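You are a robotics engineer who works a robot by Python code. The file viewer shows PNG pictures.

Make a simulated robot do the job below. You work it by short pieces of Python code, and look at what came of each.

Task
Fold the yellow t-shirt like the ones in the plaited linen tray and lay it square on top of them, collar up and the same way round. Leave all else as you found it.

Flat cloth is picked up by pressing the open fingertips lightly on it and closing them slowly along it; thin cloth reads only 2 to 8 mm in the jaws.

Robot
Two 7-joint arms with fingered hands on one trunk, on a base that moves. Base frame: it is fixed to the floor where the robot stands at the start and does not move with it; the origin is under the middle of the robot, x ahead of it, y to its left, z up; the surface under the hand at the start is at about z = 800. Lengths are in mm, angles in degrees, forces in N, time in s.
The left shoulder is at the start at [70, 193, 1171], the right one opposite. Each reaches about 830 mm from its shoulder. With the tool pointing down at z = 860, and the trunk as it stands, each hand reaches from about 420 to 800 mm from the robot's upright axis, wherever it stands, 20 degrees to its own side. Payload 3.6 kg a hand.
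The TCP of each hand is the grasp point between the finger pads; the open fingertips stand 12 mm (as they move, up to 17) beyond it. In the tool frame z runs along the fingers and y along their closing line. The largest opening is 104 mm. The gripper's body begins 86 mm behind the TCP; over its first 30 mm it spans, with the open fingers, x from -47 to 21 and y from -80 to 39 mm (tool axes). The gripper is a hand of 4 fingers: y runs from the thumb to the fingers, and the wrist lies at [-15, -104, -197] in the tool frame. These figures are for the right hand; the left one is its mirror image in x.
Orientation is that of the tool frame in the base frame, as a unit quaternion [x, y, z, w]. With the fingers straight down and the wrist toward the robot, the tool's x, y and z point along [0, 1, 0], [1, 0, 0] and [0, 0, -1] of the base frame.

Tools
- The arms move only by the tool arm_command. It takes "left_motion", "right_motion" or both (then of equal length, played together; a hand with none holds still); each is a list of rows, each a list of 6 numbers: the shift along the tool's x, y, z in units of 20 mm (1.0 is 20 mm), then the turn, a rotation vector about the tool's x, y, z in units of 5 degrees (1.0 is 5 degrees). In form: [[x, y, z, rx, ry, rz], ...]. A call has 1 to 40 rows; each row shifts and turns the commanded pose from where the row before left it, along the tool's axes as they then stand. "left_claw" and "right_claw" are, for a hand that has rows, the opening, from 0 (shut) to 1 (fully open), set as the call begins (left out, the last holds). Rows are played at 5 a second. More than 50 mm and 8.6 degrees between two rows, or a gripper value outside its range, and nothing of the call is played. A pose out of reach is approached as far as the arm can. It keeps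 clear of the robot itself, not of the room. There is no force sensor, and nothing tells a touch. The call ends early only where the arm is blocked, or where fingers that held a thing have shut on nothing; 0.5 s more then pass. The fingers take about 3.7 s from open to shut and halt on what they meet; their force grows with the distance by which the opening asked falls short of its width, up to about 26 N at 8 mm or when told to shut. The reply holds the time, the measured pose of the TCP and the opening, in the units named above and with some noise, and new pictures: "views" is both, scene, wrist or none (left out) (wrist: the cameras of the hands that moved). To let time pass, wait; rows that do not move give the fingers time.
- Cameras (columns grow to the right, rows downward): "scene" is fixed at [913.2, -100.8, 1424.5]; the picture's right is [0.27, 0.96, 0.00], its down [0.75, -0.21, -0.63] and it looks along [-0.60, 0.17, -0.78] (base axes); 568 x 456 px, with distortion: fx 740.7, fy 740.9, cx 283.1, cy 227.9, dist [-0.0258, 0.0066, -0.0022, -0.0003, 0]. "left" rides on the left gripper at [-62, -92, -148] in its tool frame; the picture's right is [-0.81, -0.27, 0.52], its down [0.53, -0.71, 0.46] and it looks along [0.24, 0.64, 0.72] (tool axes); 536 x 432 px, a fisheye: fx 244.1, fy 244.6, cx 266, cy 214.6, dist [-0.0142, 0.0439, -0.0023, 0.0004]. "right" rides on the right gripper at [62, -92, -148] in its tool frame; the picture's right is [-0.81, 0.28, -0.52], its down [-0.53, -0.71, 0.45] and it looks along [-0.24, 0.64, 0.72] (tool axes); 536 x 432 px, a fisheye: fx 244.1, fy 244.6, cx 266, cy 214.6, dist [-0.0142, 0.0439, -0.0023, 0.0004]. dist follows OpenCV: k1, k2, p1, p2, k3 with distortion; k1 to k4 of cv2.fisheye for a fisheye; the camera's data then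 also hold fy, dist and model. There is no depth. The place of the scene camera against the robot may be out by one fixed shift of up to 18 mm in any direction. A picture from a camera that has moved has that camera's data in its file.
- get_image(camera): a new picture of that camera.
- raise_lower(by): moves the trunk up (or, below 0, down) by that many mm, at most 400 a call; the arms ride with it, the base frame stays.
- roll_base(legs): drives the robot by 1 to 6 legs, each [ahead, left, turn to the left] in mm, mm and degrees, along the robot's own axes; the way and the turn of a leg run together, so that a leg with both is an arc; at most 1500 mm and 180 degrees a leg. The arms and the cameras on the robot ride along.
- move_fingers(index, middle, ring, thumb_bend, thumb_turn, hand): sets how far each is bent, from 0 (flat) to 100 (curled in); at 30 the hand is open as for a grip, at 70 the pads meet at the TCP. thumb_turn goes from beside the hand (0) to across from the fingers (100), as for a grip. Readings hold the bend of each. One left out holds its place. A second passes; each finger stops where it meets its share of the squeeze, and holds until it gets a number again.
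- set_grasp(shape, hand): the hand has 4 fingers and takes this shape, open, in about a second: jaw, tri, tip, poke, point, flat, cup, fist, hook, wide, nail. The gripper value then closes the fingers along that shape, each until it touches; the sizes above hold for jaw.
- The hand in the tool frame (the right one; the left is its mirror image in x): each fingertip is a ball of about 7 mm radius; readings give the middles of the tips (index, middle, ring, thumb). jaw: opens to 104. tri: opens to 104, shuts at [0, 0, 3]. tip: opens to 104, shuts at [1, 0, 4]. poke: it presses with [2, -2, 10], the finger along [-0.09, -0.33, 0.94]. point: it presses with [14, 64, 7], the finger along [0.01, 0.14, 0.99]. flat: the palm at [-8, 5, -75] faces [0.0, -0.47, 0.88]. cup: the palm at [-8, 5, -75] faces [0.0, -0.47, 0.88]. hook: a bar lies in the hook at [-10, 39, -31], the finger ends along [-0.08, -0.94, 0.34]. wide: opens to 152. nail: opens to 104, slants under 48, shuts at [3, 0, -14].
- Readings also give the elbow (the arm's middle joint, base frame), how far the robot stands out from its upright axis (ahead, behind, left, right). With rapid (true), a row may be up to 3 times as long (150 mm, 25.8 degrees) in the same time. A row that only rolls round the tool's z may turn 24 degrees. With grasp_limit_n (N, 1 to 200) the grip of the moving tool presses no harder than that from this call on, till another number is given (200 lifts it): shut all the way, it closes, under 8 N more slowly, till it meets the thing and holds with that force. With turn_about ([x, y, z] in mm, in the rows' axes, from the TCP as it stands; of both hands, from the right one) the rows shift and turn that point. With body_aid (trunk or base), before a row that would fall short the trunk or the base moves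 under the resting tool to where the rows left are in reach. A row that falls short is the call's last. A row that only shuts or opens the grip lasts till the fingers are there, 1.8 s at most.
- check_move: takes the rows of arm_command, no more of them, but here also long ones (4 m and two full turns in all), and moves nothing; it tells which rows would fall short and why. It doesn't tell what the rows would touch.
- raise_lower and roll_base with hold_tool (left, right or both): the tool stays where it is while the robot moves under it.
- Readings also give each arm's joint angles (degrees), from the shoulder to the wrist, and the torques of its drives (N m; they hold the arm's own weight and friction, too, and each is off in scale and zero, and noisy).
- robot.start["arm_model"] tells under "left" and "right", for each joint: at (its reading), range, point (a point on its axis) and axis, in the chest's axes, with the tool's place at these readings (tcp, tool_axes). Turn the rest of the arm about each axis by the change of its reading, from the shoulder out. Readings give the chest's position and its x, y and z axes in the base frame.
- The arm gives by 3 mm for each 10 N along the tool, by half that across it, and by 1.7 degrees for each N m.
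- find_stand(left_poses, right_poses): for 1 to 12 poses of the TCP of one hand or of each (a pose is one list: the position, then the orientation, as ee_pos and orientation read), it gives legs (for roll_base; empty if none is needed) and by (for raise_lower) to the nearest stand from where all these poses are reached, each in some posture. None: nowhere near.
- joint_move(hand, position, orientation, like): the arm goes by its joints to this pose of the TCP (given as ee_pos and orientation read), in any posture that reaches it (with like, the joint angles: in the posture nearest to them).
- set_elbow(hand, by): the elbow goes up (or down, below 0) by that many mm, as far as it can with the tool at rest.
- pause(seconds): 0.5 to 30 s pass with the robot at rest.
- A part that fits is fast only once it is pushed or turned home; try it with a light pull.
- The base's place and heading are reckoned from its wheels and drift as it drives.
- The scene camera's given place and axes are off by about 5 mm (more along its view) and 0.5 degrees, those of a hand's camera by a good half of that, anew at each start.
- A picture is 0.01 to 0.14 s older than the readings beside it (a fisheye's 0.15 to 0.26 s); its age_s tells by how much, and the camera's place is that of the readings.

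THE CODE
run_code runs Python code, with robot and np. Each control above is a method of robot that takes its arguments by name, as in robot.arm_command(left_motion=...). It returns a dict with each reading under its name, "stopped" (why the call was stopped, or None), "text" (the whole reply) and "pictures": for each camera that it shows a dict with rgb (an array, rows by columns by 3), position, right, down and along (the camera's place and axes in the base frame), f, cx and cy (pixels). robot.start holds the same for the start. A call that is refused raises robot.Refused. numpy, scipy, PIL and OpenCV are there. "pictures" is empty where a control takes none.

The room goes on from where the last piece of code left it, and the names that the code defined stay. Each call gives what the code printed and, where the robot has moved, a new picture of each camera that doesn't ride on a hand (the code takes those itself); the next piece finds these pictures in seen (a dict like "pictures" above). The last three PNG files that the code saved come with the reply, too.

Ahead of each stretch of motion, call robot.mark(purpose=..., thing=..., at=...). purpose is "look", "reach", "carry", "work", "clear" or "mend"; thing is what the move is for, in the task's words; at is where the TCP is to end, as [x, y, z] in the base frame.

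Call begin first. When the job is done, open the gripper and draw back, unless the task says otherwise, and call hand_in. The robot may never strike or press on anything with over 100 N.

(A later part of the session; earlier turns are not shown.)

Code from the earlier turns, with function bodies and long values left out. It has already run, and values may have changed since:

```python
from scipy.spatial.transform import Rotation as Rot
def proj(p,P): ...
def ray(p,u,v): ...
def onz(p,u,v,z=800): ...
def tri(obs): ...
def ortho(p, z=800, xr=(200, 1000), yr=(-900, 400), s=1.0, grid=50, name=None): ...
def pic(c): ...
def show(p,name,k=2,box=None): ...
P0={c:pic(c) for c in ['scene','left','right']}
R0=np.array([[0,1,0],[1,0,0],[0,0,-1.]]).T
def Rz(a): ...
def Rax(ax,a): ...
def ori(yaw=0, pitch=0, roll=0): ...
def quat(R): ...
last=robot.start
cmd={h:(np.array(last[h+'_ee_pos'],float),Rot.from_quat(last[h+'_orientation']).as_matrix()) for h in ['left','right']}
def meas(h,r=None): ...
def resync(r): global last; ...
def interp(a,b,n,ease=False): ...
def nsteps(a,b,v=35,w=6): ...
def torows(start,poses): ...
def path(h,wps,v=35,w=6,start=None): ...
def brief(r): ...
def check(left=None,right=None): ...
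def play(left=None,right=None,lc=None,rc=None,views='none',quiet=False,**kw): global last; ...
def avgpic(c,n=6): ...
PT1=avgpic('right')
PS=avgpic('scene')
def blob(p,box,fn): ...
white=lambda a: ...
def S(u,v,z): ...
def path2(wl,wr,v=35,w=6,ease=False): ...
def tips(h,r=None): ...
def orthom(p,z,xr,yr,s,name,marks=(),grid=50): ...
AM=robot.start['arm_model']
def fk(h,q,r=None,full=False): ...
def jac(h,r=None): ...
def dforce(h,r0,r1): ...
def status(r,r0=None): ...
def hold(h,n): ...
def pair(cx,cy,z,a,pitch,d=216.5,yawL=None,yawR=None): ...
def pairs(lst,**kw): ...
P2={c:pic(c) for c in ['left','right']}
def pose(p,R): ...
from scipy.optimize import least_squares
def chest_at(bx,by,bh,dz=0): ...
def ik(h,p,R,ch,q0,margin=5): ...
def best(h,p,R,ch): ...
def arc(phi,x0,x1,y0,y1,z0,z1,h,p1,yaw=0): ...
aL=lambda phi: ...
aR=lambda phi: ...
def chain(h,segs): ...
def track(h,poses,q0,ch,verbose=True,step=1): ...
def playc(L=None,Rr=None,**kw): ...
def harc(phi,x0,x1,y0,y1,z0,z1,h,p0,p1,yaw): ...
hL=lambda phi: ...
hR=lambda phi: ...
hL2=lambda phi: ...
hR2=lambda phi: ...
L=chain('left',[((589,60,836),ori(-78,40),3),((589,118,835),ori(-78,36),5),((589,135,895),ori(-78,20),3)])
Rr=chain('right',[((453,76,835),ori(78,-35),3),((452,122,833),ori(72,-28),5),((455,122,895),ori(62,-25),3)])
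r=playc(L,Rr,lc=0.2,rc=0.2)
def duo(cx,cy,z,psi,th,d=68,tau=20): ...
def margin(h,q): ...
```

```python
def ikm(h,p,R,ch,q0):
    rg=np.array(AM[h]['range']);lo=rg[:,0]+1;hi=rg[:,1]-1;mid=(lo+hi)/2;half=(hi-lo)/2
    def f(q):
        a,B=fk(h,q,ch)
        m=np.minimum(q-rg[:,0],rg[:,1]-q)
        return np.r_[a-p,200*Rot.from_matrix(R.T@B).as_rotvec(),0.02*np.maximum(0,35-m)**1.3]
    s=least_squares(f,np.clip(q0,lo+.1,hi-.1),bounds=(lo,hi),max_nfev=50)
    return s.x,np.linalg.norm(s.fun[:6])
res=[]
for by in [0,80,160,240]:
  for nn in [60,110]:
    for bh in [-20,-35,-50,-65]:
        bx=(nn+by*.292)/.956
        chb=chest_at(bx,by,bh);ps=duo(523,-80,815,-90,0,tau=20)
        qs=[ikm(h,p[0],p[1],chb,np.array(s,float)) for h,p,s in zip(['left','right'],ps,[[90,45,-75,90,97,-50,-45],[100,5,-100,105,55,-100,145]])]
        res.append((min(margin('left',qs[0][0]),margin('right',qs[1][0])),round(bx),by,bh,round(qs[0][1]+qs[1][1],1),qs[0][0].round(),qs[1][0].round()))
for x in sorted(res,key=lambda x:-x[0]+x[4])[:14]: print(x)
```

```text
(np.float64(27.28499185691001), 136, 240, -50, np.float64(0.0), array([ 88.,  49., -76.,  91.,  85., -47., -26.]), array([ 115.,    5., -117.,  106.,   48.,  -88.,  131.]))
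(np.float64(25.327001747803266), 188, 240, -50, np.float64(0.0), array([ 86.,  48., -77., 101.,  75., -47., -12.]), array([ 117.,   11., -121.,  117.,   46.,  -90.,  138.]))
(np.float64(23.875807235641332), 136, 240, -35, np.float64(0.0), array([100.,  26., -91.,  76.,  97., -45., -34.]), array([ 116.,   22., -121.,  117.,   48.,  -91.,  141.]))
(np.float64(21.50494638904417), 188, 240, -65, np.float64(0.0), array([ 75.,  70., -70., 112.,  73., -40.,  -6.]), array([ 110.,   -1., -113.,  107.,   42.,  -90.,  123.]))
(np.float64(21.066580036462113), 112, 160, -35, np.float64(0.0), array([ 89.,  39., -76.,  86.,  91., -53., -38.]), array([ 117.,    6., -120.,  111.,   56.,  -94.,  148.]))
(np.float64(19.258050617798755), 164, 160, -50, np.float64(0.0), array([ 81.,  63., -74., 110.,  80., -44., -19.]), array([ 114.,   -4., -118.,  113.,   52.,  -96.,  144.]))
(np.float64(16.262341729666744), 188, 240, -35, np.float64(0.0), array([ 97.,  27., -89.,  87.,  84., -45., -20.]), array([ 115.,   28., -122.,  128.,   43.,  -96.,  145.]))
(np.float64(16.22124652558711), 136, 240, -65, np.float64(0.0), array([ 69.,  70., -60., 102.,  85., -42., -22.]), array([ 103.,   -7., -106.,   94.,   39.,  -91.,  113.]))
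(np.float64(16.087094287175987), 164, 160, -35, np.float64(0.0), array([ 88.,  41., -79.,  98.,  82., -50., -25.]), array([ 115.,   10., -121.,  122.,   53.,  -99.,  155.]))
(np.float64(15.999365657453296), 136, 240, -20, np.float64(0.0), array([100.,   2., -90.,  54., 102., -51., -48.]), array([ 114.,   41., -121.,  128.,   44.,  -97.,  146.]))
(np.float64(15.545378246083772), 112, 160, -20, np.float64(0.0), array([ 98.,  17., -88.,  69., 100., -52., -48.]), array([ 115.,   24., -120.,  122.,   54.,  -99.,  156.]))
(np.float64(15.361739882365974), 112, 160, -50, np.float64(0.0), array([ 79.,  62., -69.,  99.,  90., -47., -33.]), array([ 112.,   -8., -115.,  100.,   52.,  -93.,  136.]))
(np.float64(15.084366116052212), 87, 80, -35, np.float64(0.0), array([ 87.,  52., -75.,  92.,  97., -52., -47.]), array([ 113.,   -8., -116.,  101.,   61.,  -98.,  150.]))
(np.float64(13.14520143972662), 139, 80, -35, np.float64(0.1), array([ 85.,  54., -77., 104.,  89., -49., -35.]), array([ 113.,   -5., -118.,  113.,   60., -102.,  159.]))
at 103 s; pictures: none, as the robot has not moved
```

```python
robot.mark(purpose='reach',thing='folded yellow t-shirt, to turn it on the table',at=[521,3,816])
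L=chain('left',[((575,115,905),ori(-80,10),4),((521,3,885),ori(-85,0),7),((521,3,835),ori(-85,0),3),((521,3,816),ori(-85,0),3)])
Rr=chain('right',[((470,-10,925),ori(50,-15),4),((530,-250,930),ori(25,0),7),((575,-300,925),ori(15,0),6)])
r=playc(L,Rr,lc=1.0,rc=0.45)
if r:
    status(r)
    P11={c:pic(c) for c in ['left','right']}
    show(P11['left'],'b.png',2);show(P11['right'],'c.png',2)
```

```text
t=106.9 stopped=None
 left: [521.6   2.2 817.6] err=[ 0.6 -0.8  1.6] ang=0.6 open=95.4 elbow=[323.0, 312.0, 1043.0] q=[79.8, 49.9, -68.7, 103.4, 89.7, -57.1, -43.5]
 right: [ 575.2 -300.6  924.1] err=[ 0.2 -0.6 -0.9] ang=0.5 open=46.0 elbow=[292.0, -564.0, 1125.0] q=[98.6, 64.4, -77.0, 120.8, 55.4, -62.9, 46.3]
 base=[67.9, -101.9, -0.6] chest=[122.1, -101.3, 1180.8]
  left [521.6   2.2 817.6] err [ 0.6 -0.8  1.6] open 95.4 tipz [814.1 814.2 817.9 816. ] F 
  right [ 575.2 -300.6  924.1] err [ 0.2 -0.6 -0.9] open 46.0 tipz [920.2 919.8 923.8 921. ] F
at 107 s; pictures: scene, b.png, c.png
```

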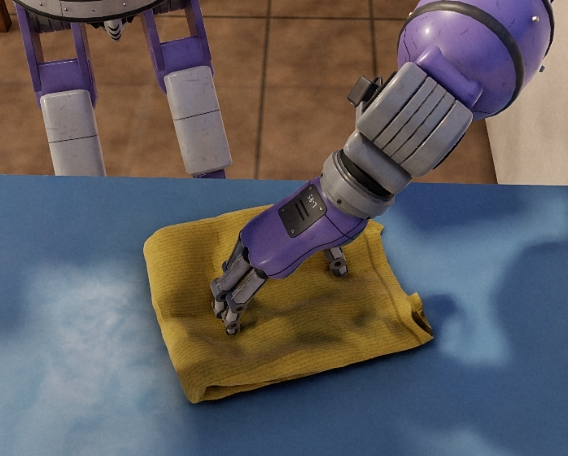

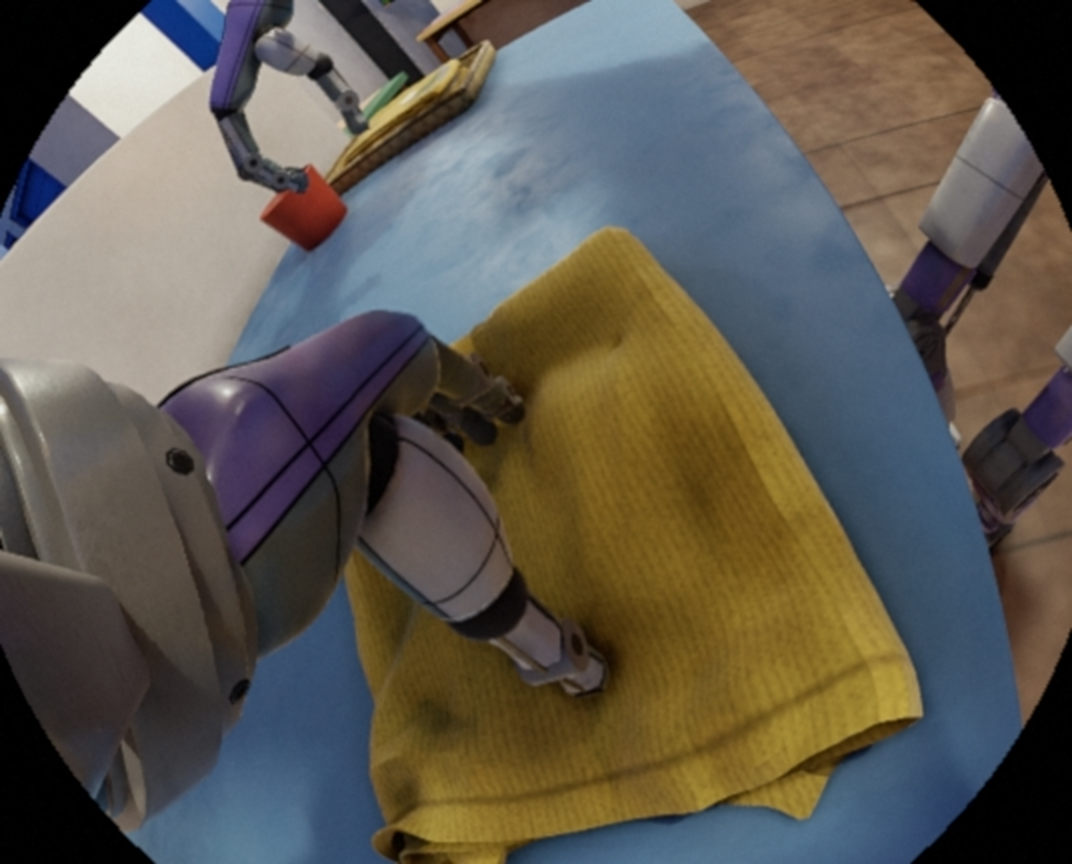

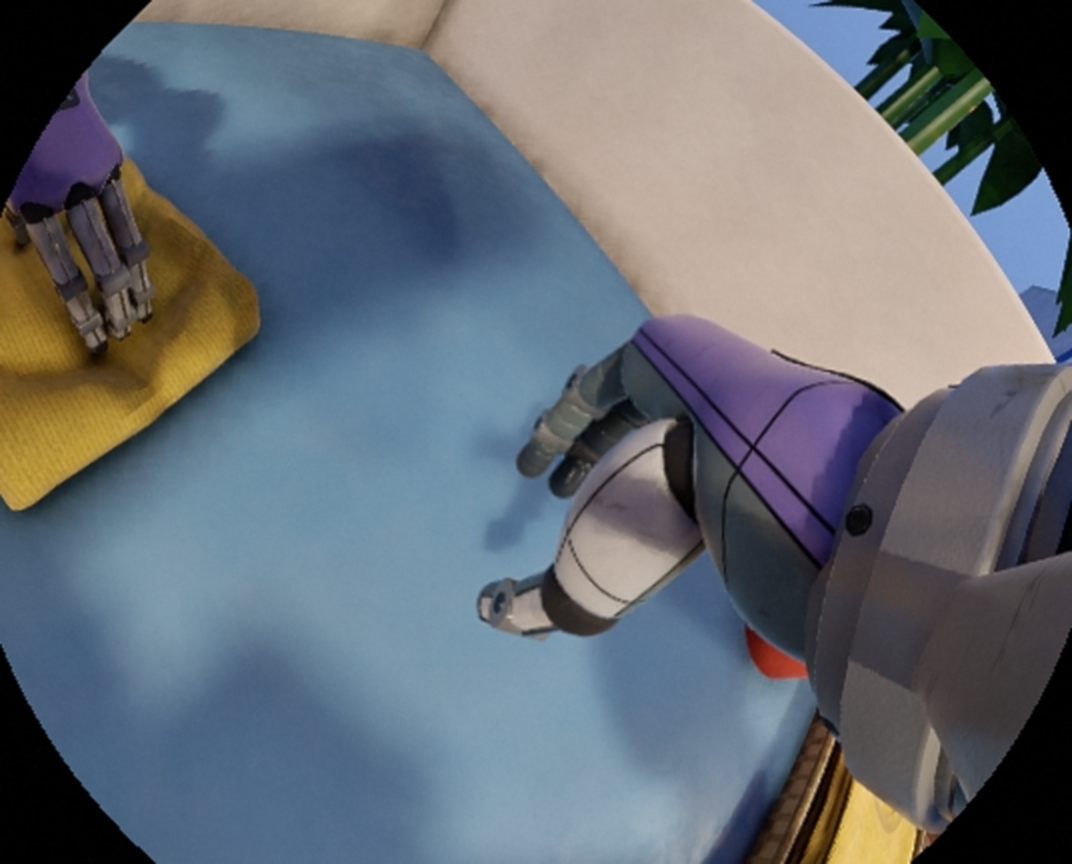

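```python
robot.mark(purpose='work',thing='folded yellow t-shirt, turn it on the table',at=[535,-85,815])
def tw(t): return (np.array([521+14*t,3-88*t,815.0]),ori(-85+80*t,1.2))
print(check([tw(0)]+[tw(t) for t in np.linspace(0.05,1,20)]).split('\n')[0])
r=playc([tw(0)]+[tw(t) for t in np.linspace(0.05,0.35,7)])
if r:
    status(r)
    P11={c:pic(c) for c in ['left','right']}
    show(P11['left'],'b.png',2);show(P11['right'],'c.png',2)
```

```text
every row is in reach
t=109.7 stopped=None
 left: [525.9 -27.8 817.2] err=[ 0.  -0.   2.2] ang=0.8 open=92.0 elbow=[314.0, 310.0, 1029.0] q=[75.8, 49.4, -69.0, 114.1, 59.3, -50.6, 3.1]
 right: [ 574.9 -300.5  924.5] err=[-0.1 -0.5 -0.5] ang=0.5 open=46.0 elbow=[292.0, -564.0, 1125.0] q=[98.6, 64.4, -77.0, 120.9, 55.3, -62.9, 46.4]
 base=[67.9, -101.9, -0.6] chest=[122.0, -101.4, 1180.7]
  left [525.9 -27.8 817.2] err [ 0.  -0.   2.2] open 92.0 tipz [813.4 814.  817.5 814.5] F 
  right [ 574.9 -300.5  924.5] err [-0.1 -0.5 -0.5] open 46.0 tipz [920.6 920.2 924.2 921.3] F
at 110 s; pictures: scene, b.png, c.png
```

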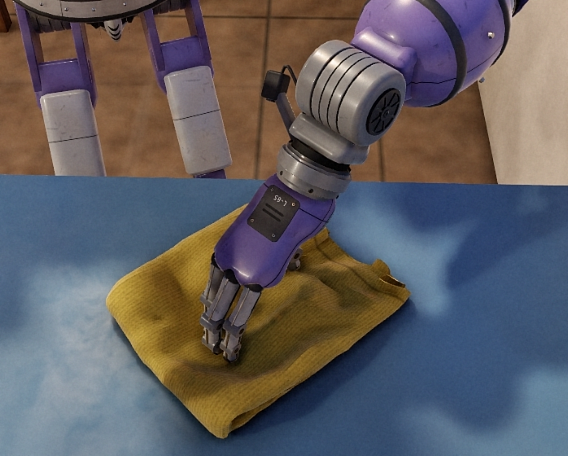

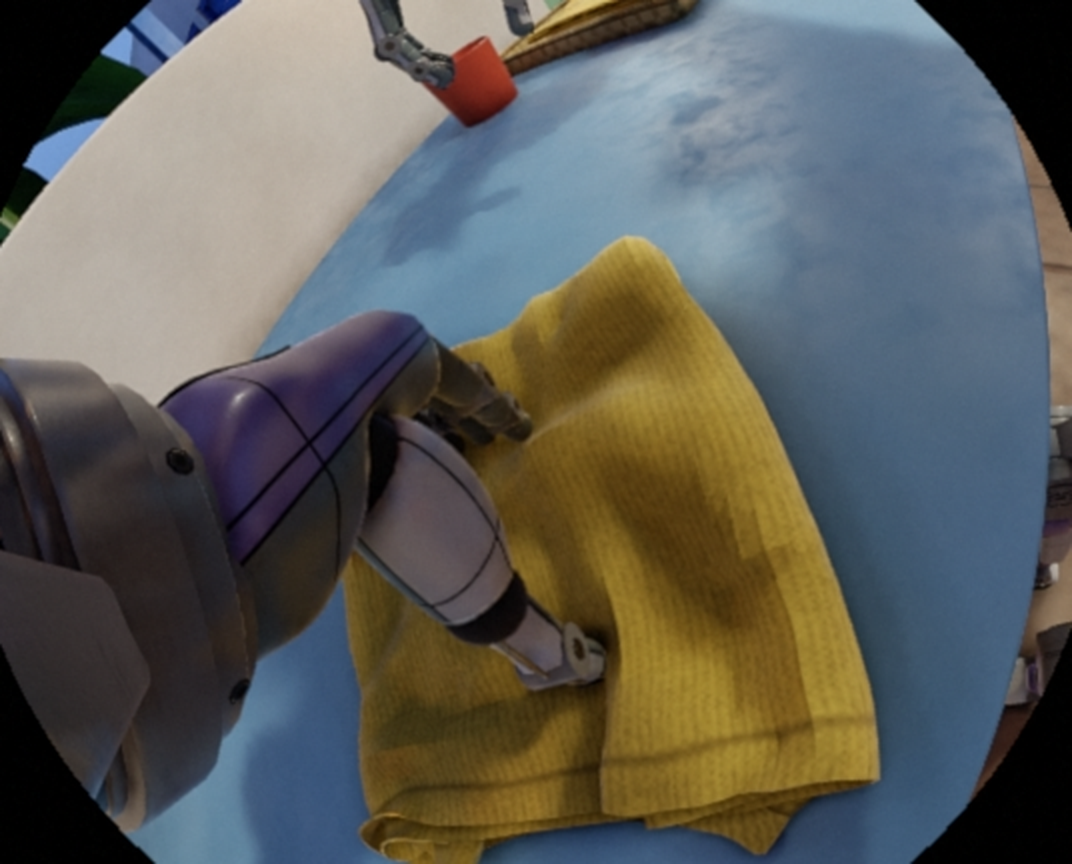

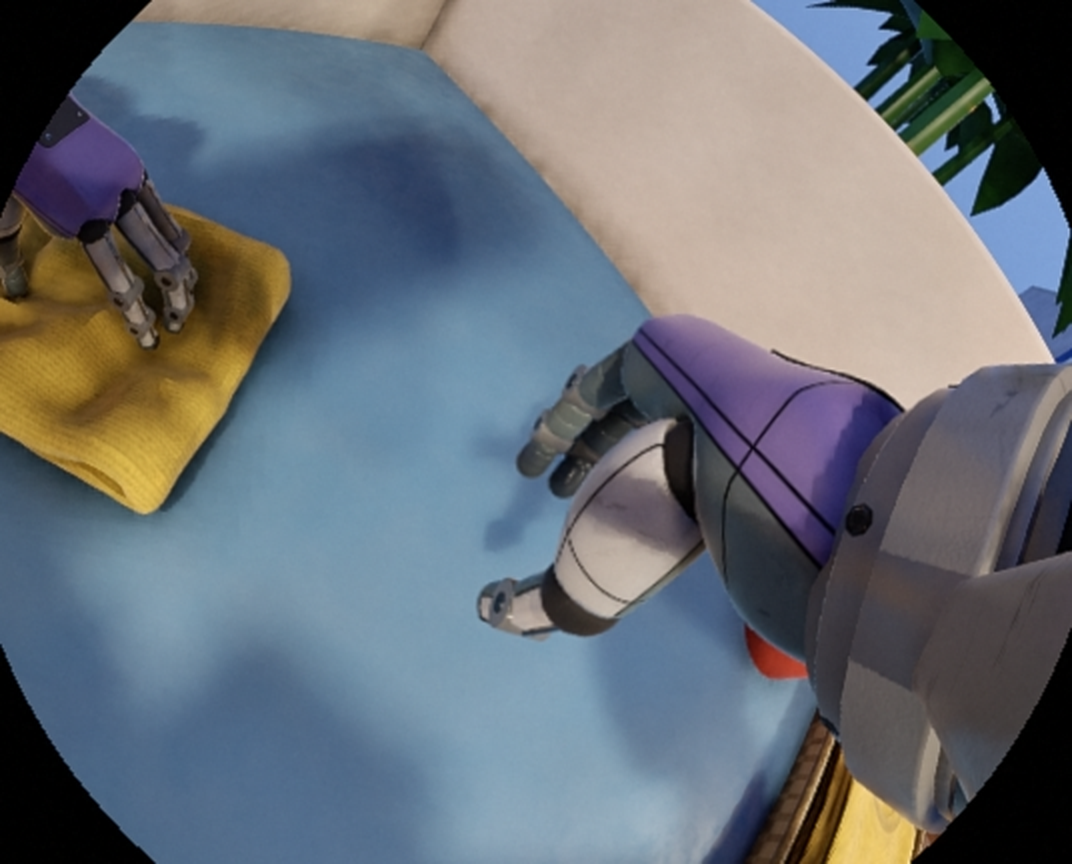

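```python
ch={'chest axes':last['chest axes'],'chest position':last['chest position']}
for psi,c in [(-62,(566,-103)),(-50,(590,-85)),(-40,(605,-70))]:
    ps=duo(c[0],c[1],815,psi,0,tau=18)
    qs=[ikm(h,p[0],p[1],ch,np.array(last[h+'_joint angles'],float)) for h,p in zip(['left','right'],ps)]
    print(psi,[(q.round(),round(e,1),round(margin(h,q))) for h,(q,e) in zip(['left','right'],qs)])
    seq=[duo(c[0],c[1],880,psi,0,tau=18),ps,duo(c[0]-20,c[1]+30,900,psi,10,tau=18),duo(c[0]-10,c[1]+30,1000,psi+10,25,tau=18),duo(640,-102,1110,0,45,tau=18)]
    print(check([ (cmd['left'][0]+[0,0,60],cmd['left'][1])]+[s[0] for s in seq],[cmd['right']]+[s[1] for s in seq]).split('\nleft fingertips')[0])
```

```text
-62 [(array([ 89.,  28., -73.,  75.,  90., -58., -44.]), np.float64(0.0), 51), (array([ 117.,   10., -120.,  110.,   59.,  -94.,  151.]), np.float64(0.0), 21)]
every row is in reach
-50 [(array([ 84.,  31., -64.,  78.,  80., -58., -33.]), np.float64(0.0), 54), (array([ 117.,   13., -119.,  108.,   51.,  -88.,  137.]), np.float64(0.0), 27)]
every row is in reach
-40 [(array([ 84.,  35., -66.,  82.,  75., -54., -21.]), np.float64(0.0), 58), (array([ 114.,   16., -116.,  106.,   45.,  -84.,  124.]), np.float64(0.0), 31)]
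every row is in reach
at 113 s; pictures: scene
```

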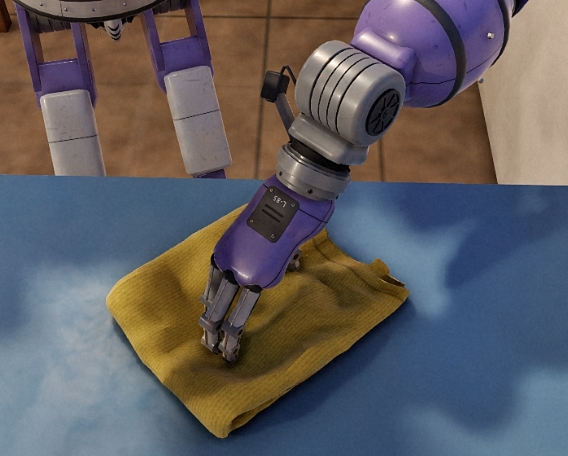

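```python
L=chain('left',[((547,-15,815),ori(-48,1.2),4)])
r=playc(L,quiet=True)
robot.mark(purpose='reach',thing='folded yellow t-shirt, fold end',at=[650,-40,890])
L=chain('left',[((547,-15,850),ori(-48,1),2),((590,-15,890),ori(-56,0),3),((650,-30,900),ori(-70,0),4)])
Rr=chain('right',[((565,-260,920),ori(0,0),3),((548,-150,900),ori(-32,0),6)])
r=playc(L,Rr,lc=0.47,rc=0.47)
if r:
    P12={c:avgpic(c,2) for c in ['left','right','scene']}
    orthom(P12['scene'],820,(350,750),(-220,180),2.5,'a.png',list(tips('left'))+list(tips('right')))
    orthom(P12['left'],820,(350,750),(-220,180),2.5,'b.png',list(tips('left'))+list(tips('right')))
    orthom(P12['right'],820,(350,750),(-220,180),2.5,'c.png',list(tips('left'))+list(tips('right')))
```

```text
t=119.7 stopped=None
 left: [650.4 -29.8 899.2] err=[ 0.4  0.2 -0.8] ang=0.6 open=48.6 elbow=[395.0, 242.0, 1068.0] q=[93.2, 33.8, -63.7, 80.8, 87.1, -65.6, -32.3]
 right: [ 548.3 -149.8  899.4] err=[ 0.3  0.2 -0.6] ang=0.2 open=48.3 elbow=[423.0, -395.0, 1083.0] q=[100.3, 23.9, -85.4, 115.2, 40.8, -112.1, 113.8]
 base=[67.9, -101.9, -0.6] chest=[122.6, -101.5, 1180.0]
at 120 s; pictures: scene, a.png, b.png, c.png
```

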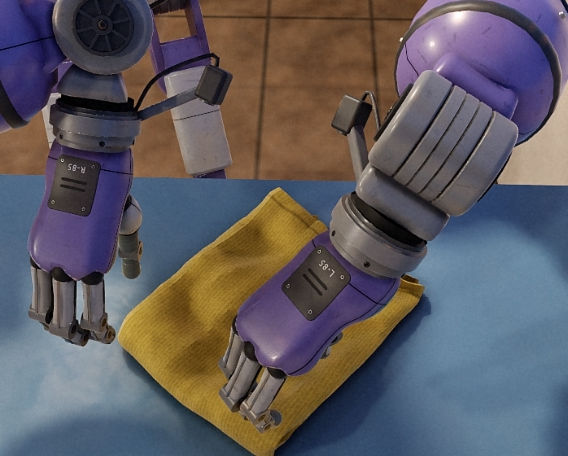

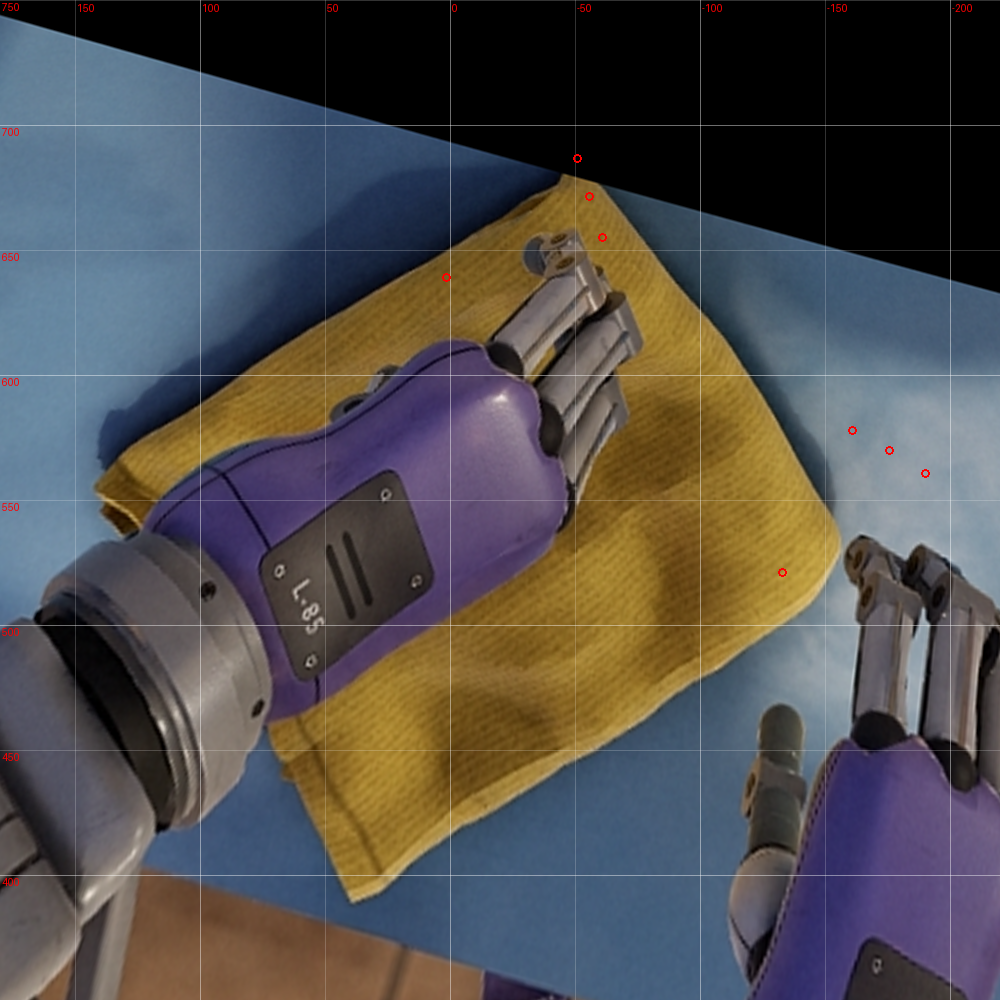

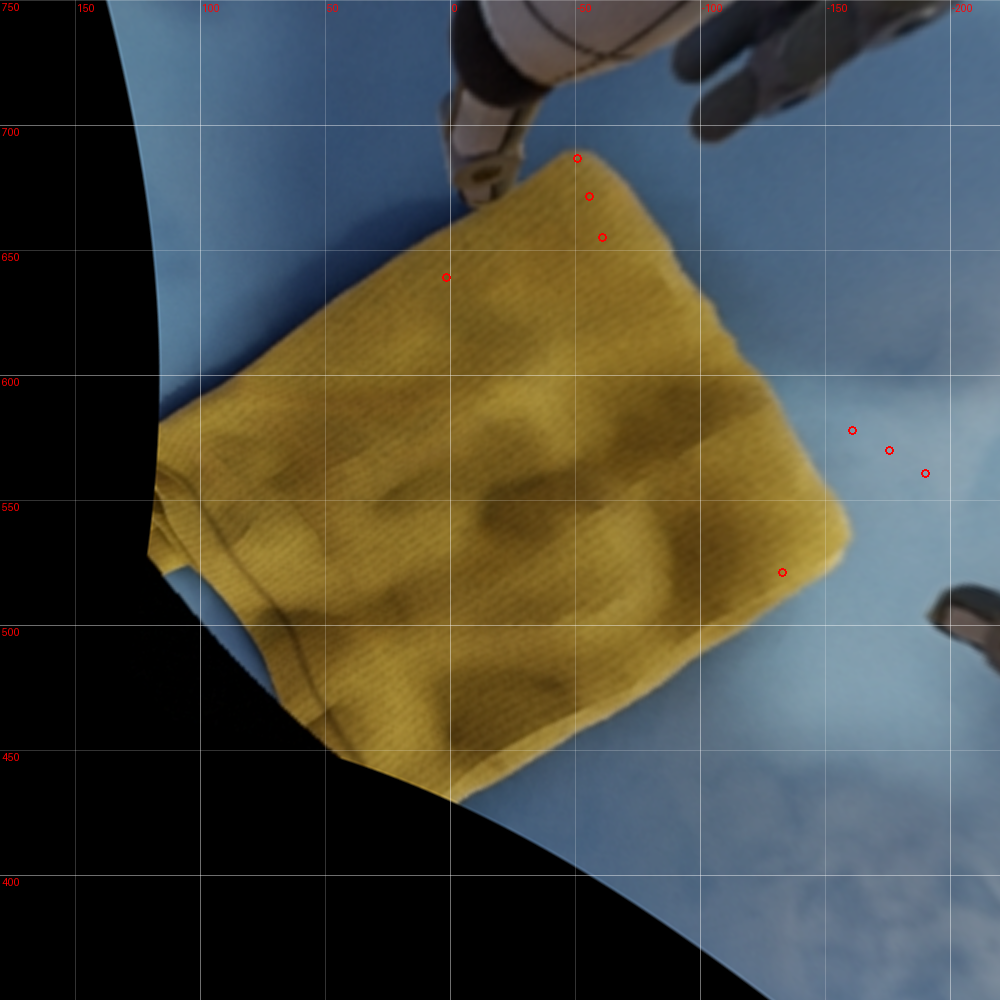

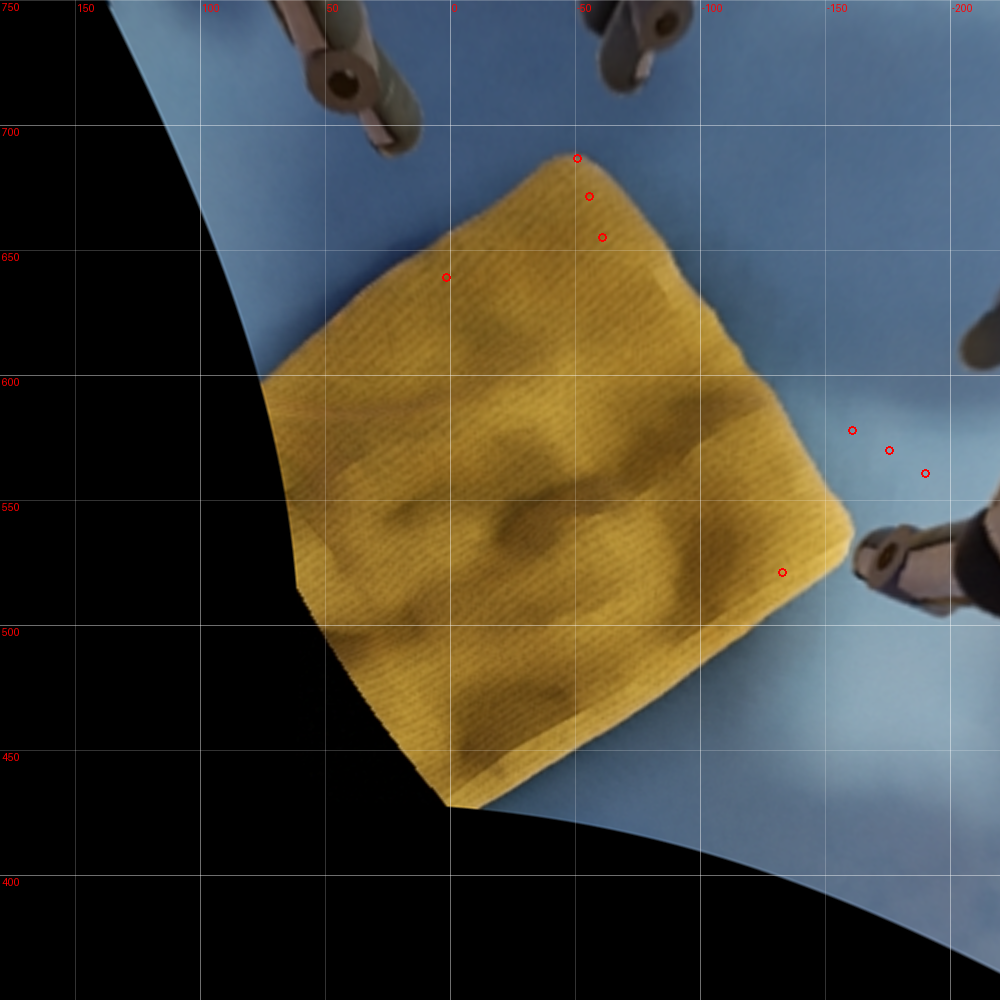

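```python
G=dict(d=64,tau=18)
def duos(lst,**kw):
    L=[];Rr=[];a,b=cmd['left'],cmd['right'];prev=None
    for x in lst:
        *st,n=x
        if prev is None:
            l,r_=duo(*st,**kw);L+=interp(a,l,n);Rr+=interp(b,r_,n)
        else:
            for i in range(1,n+1):
                l,r_=duo(*(np.array(prev)+(np.array(st)-np.array(prev))*i/n),**kw);L.append(l);Rr.append(r_)
        prev=st
    return L,Rr
robot.mark(purpose='reach',thing='folded yellow t-shirt, fold end',at=[536,-113,814])
L,Rr=duos([(590,-78,860,-57,0,3),(590,-78,826,-57,0.5,3),(590,-78,813.5,-57,0.8,2)],**G)
Lx,Rx=duos([(590,-78,813.5,-57,0.8,1),(560,-40,900,-57,10,1),(560,-50,1000,-45,25,1),(600,-102,1110,-14,45,1)],**G)
print(check(L+Lx[1:],Rr+Rx[1:]).split('\nleft fingertips')[0])
r=playc(L,Rr,lc=0.44,rc=0.44)
if r:
    status(r)
    P13={c:pic(c) for c in ['left','right']}
    show(P13['left'],'b.png',2);show(P13['right'],'c.png',2)
```

```text
every row is in reach
t=121.8 stopped=None
 left: [643.9 -43.8 819. ] err=[ 0.2 -0.7  5.5] ang=0.6 open=46.0 elbow=[389.0, 222.0, 1031.0] q=[86.0, 29.7, -64.9, 73.5, 87.3, -59.7, -44.5]
 right: [ 536.9 -112.7  818.7] err=[0.6 0.2 5.2] ang=0.2 open=45.2 elbow=[437.0, -337.0, 1084.0] q=[102.9, 12.9, -103.2, 103.3, 44.1, -104.1, 132.4]
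 base=[67.9, -101.9, -0.6] chest=[121.1, -101.5, 1180.3]
  left [643.9 -43.8 819. ] err [ 0.2 -0.7  5.5] open 46.0 tipz [815.3 815.5 819.6 814.9] F 
  right [ 536.9 -112.7  818.7] err [0.6 0.2 5.2] open 45.2 tipz [815.6 815.4 818.9 815.4] F
at 122 s; pictures: scene, b.png, c.png
```

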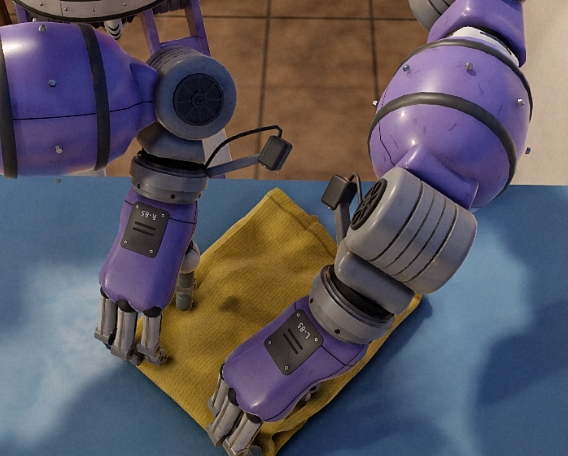

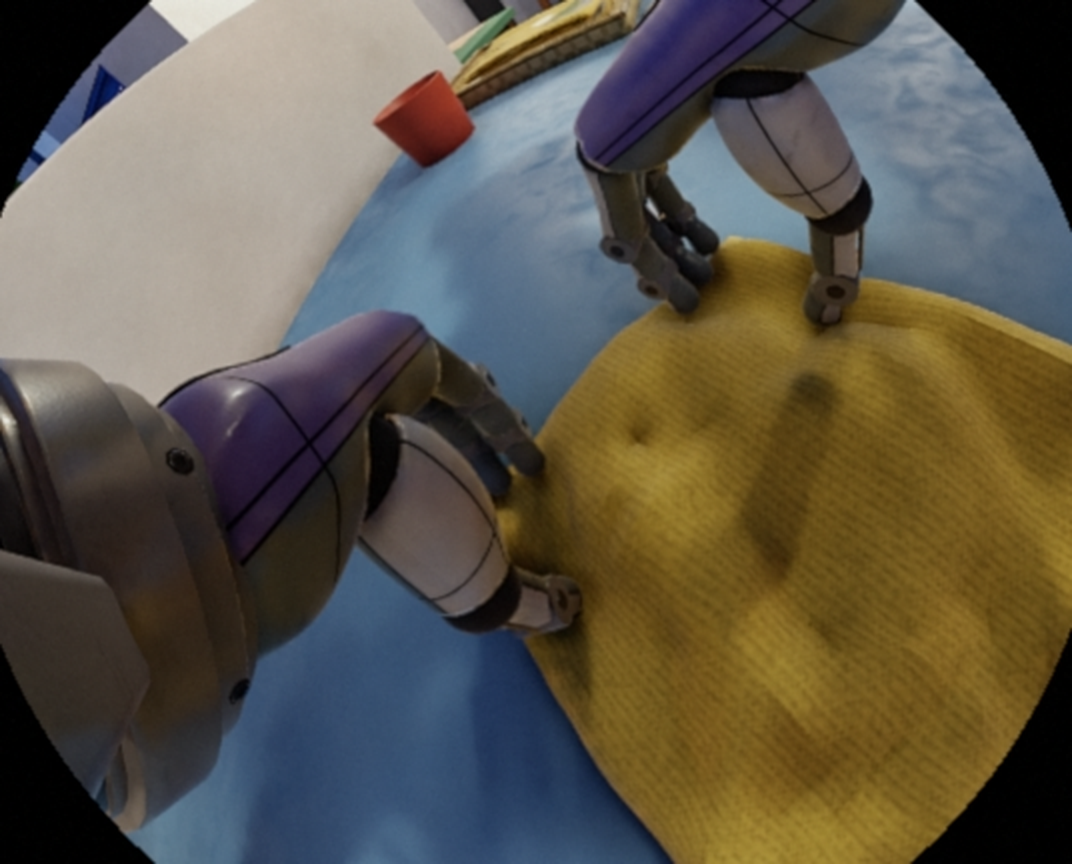

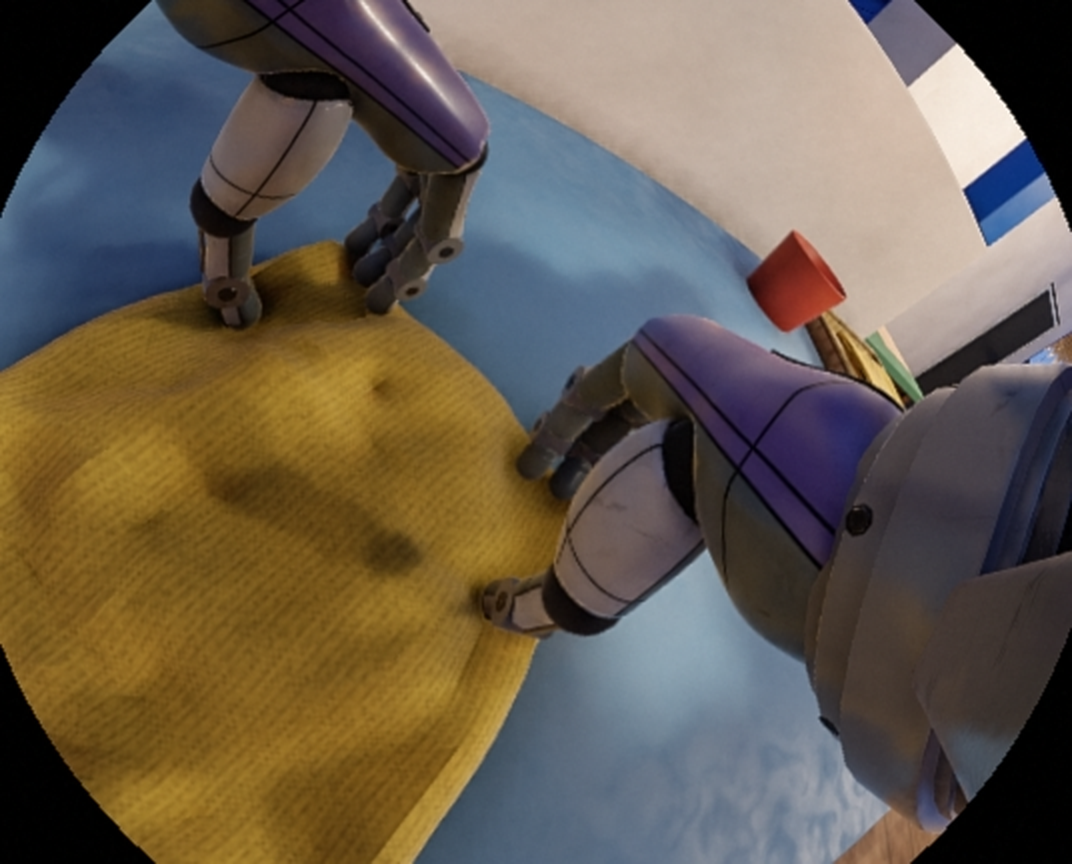

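```python
robot.mark(purpose='work',thing='folded yellow t-shirt, pinch all layers at the fold',at=[536,-113,815])
L,Rr=duos([(590,-78,815,-57,0.8,1),(590,-78,815,-57,0.8,9)],**G)
r=playc(L,Rr,lc=0,rc=0)
if r:
    status(r);print(r['left_fingertips'],r['right_fingertips'])
    P13={c:pic(c) for c in ['left','right']}
    show(P13['left'],'b.png',3,box=(180,60,480,360));show(P13['right'],'c.png',3,box=(56,60,356,360))
```

```text
t=124.3 stopped=None
 left: [643.7 -45.1 819.6] err=[ 0.  -2.   4.6] ang=0.6 open=5.7 elbow=[389.0, 222.0, 1031.0] q=[86.0, 29.7, -64.9, 73.6, 87.3, -59.8, -44.3]
 right: [ 538.  -112.8  819.4] err=[1.7 0.1 4.4] ang=0.2 open=9.1 elbow=[438.0, -337.0, 1084.0] q=[103.0, 12.9, -103.2, 103.4, 44.1, -104.2, 132.3]
 base=[67.9, -101.9, -0.6] chest=[121.6, -101.7, 1180.1]
  left [643.7 -45.1 819.6] err [ 0.  -2.   4.6] open 5.7 tipz [815.5 815.7 818.8 815.2] F 
  right [ 538.  -112.8  819.4] err [1.7 0.1 4.4] open 9.1 tipz [814.3 815.7 818.7 815.4] F 
[[-7.0, 1.4, 4.1], [11.0, 5.0, 4.0], [27.2, -0.6, 0.8], [0.0, -24.2, 3.9]] [[7.0, 5.0, 5.2], [-10.4, 9.6, 3.9], [-28.2, 2.0, 0.8], [-0.6, -21.3, 3.7]]
at 125 s; pictures: scene, b.png, c.png
```

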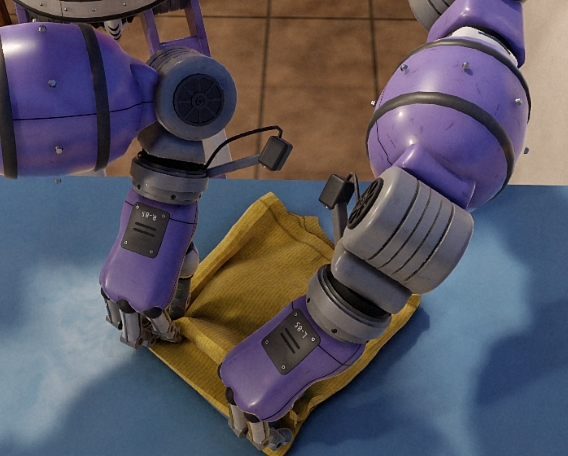

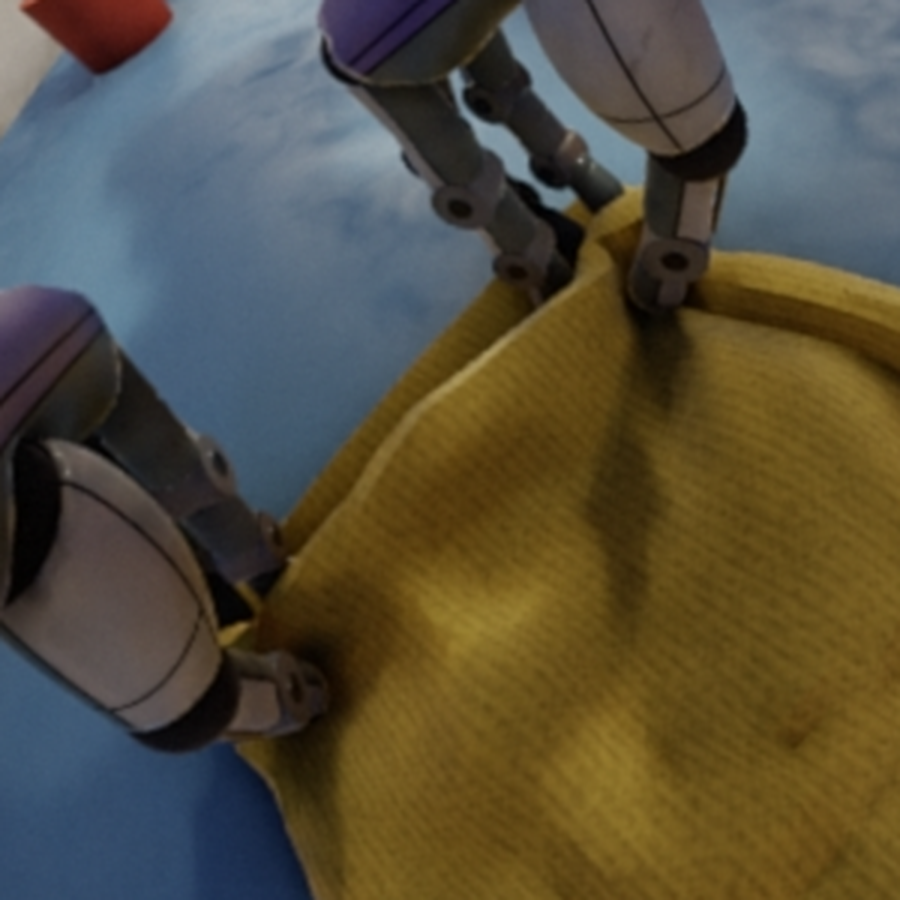

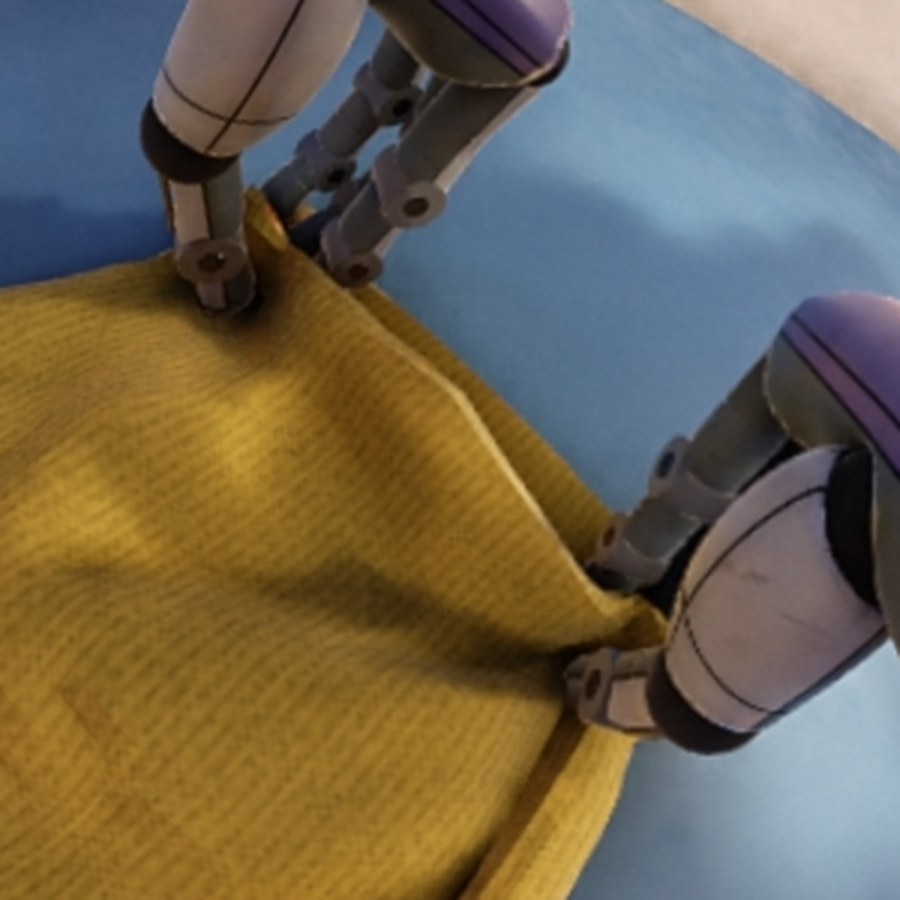

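```python
robot.mark(purpose='carry',thing='folded yellow t-shirt',at=[600,-166,1110])
L,Rr=duos([(590,-78,815,-57,0.8,1),(587,-73,845,-57,3,3),(572,-50,910,-57,12,4)],**G)
r=playc(L[1:],Rr[1:])
if r:
    print(r['left_fingertips'],r['right_fingertips'])
    P13={c:pic(c) for c in ['left','right']}
    show(P13['left'],'b.png',2);show(P13['right'],'c.png',2)
```

```text
t=127.1 stopped=None
 left: [625.7 -14.6 910.3] err=[0.  0.5 0.3] ang=0.3 open=0.0 elbow=[356.0, 287.0, 1053.0] q=[85.6, 43.4, -58.1, 91.3, 95.1, -57.6, -43.0]
 right: [518.7 -85.8 910. ] err=[ 0.4 -0.9  0. ] ang=0.2 open=0.0 elbow=[452.0, -268.0, 1182.0] q=[121.9, 0.0, -109.5, 106.0, 63.3, -111.9, 142.6]
 base=[67.9, -101.9, -0.6] chest=[122.5, -101.4, 1179.9]
[[-7.0, 1.4, 4.1], [12.8, -0.1, 4.0], [27.5, -1.0, 1.0], [-1.3, -13.7, 2.9]] [[7.2, 3.9, 5.2], [-11.8, 4.3, 2.7], [-26.7, -0.3, 1.1], [-0.4, -10.7, 2.2]]
at 127 s; pictures: scene, b.png, c.png
```

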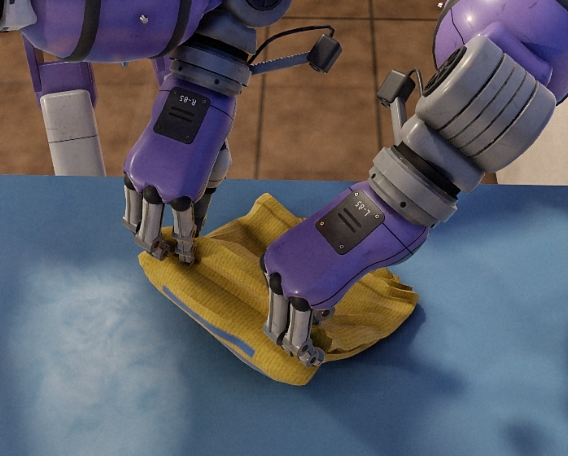

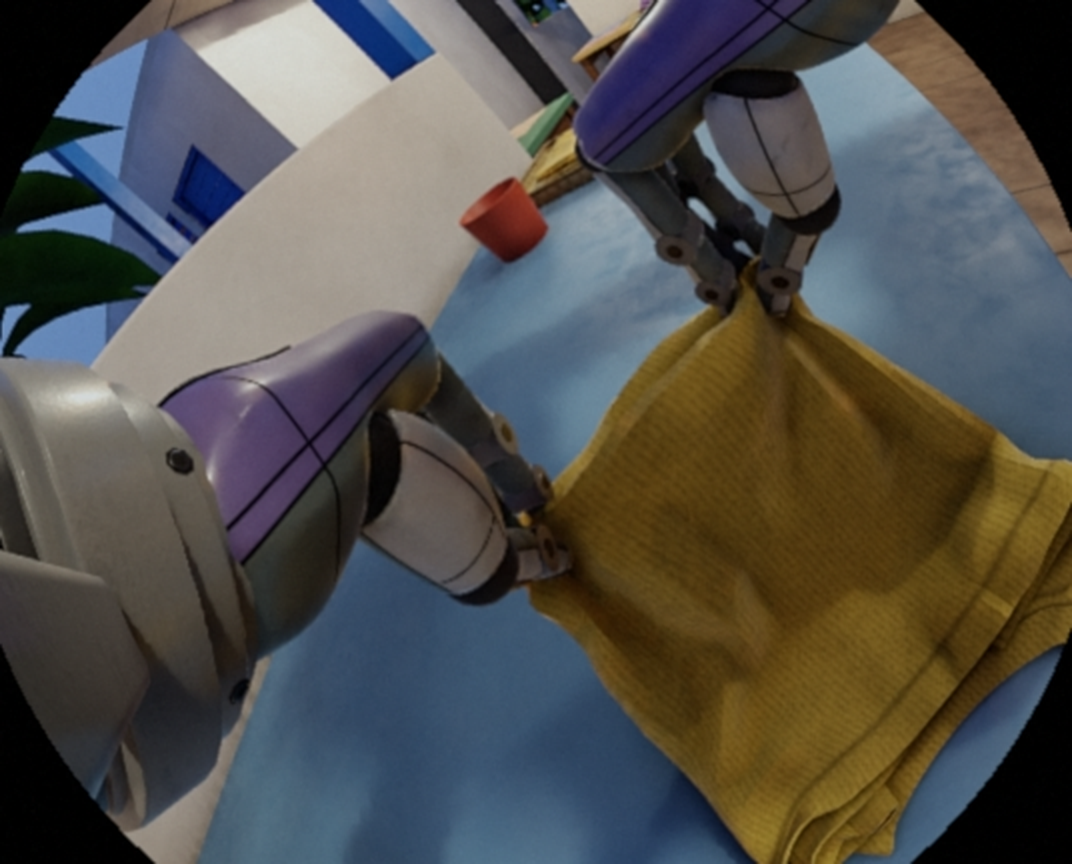

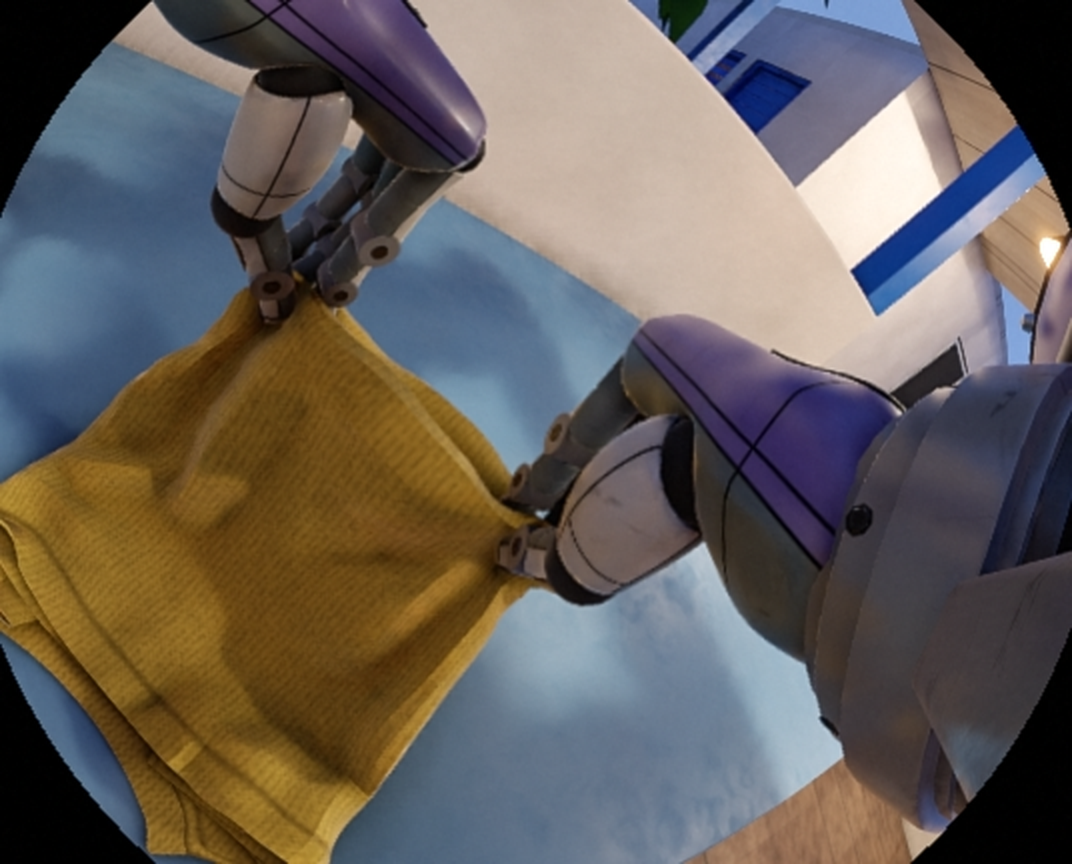

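```python
robot.mark(purpose='mend',thing='folded yellow t-shirt, turn it print up on the table to grip it on the right line',at=[510,-166,835])
L,Rr=duos([(572,-50,910,-57,12,1),(552,-20,1000,-52,20,5),(570,-35,1085,-38,30,5),(680,-85,1120,-12,40,7),(785,-102,1118,0,45,6)],**G)
r=playc(L[1:],Rr[1:])
if r:
    P14={c:pic(c) for c in ['left','right']}
    show(P14['left'],'b.png',2);show(P14['right'],'c.png',2)
```

```text
t=132.8 stopped=None
 left: [ 784.9  -38.4 1117.8] err=[-0.1 -0.4 -0.2] ang=0.4 open=0.0 elbow=[411.0, 211.0, 1067.0] q=[93.4, 26.8, -51.0, 95.8, 12.1, -57.0, 35.6]
 right: [ 786.1 -166.9 1117.1] err=[ 1.1 -0.9 -0.9] ang=0.5 open=0.0 elbow=[403.0, -426.0, 1276.0] q=[142.9, 29.3, -121.5, 95.1, 15.3, -44.7, 94.7]
 base=[67.9, -101.9, -0.6] chest=[122.7, -101.4, 1179.6]
at 133 s; pictures: scene, b.png, c.png
```

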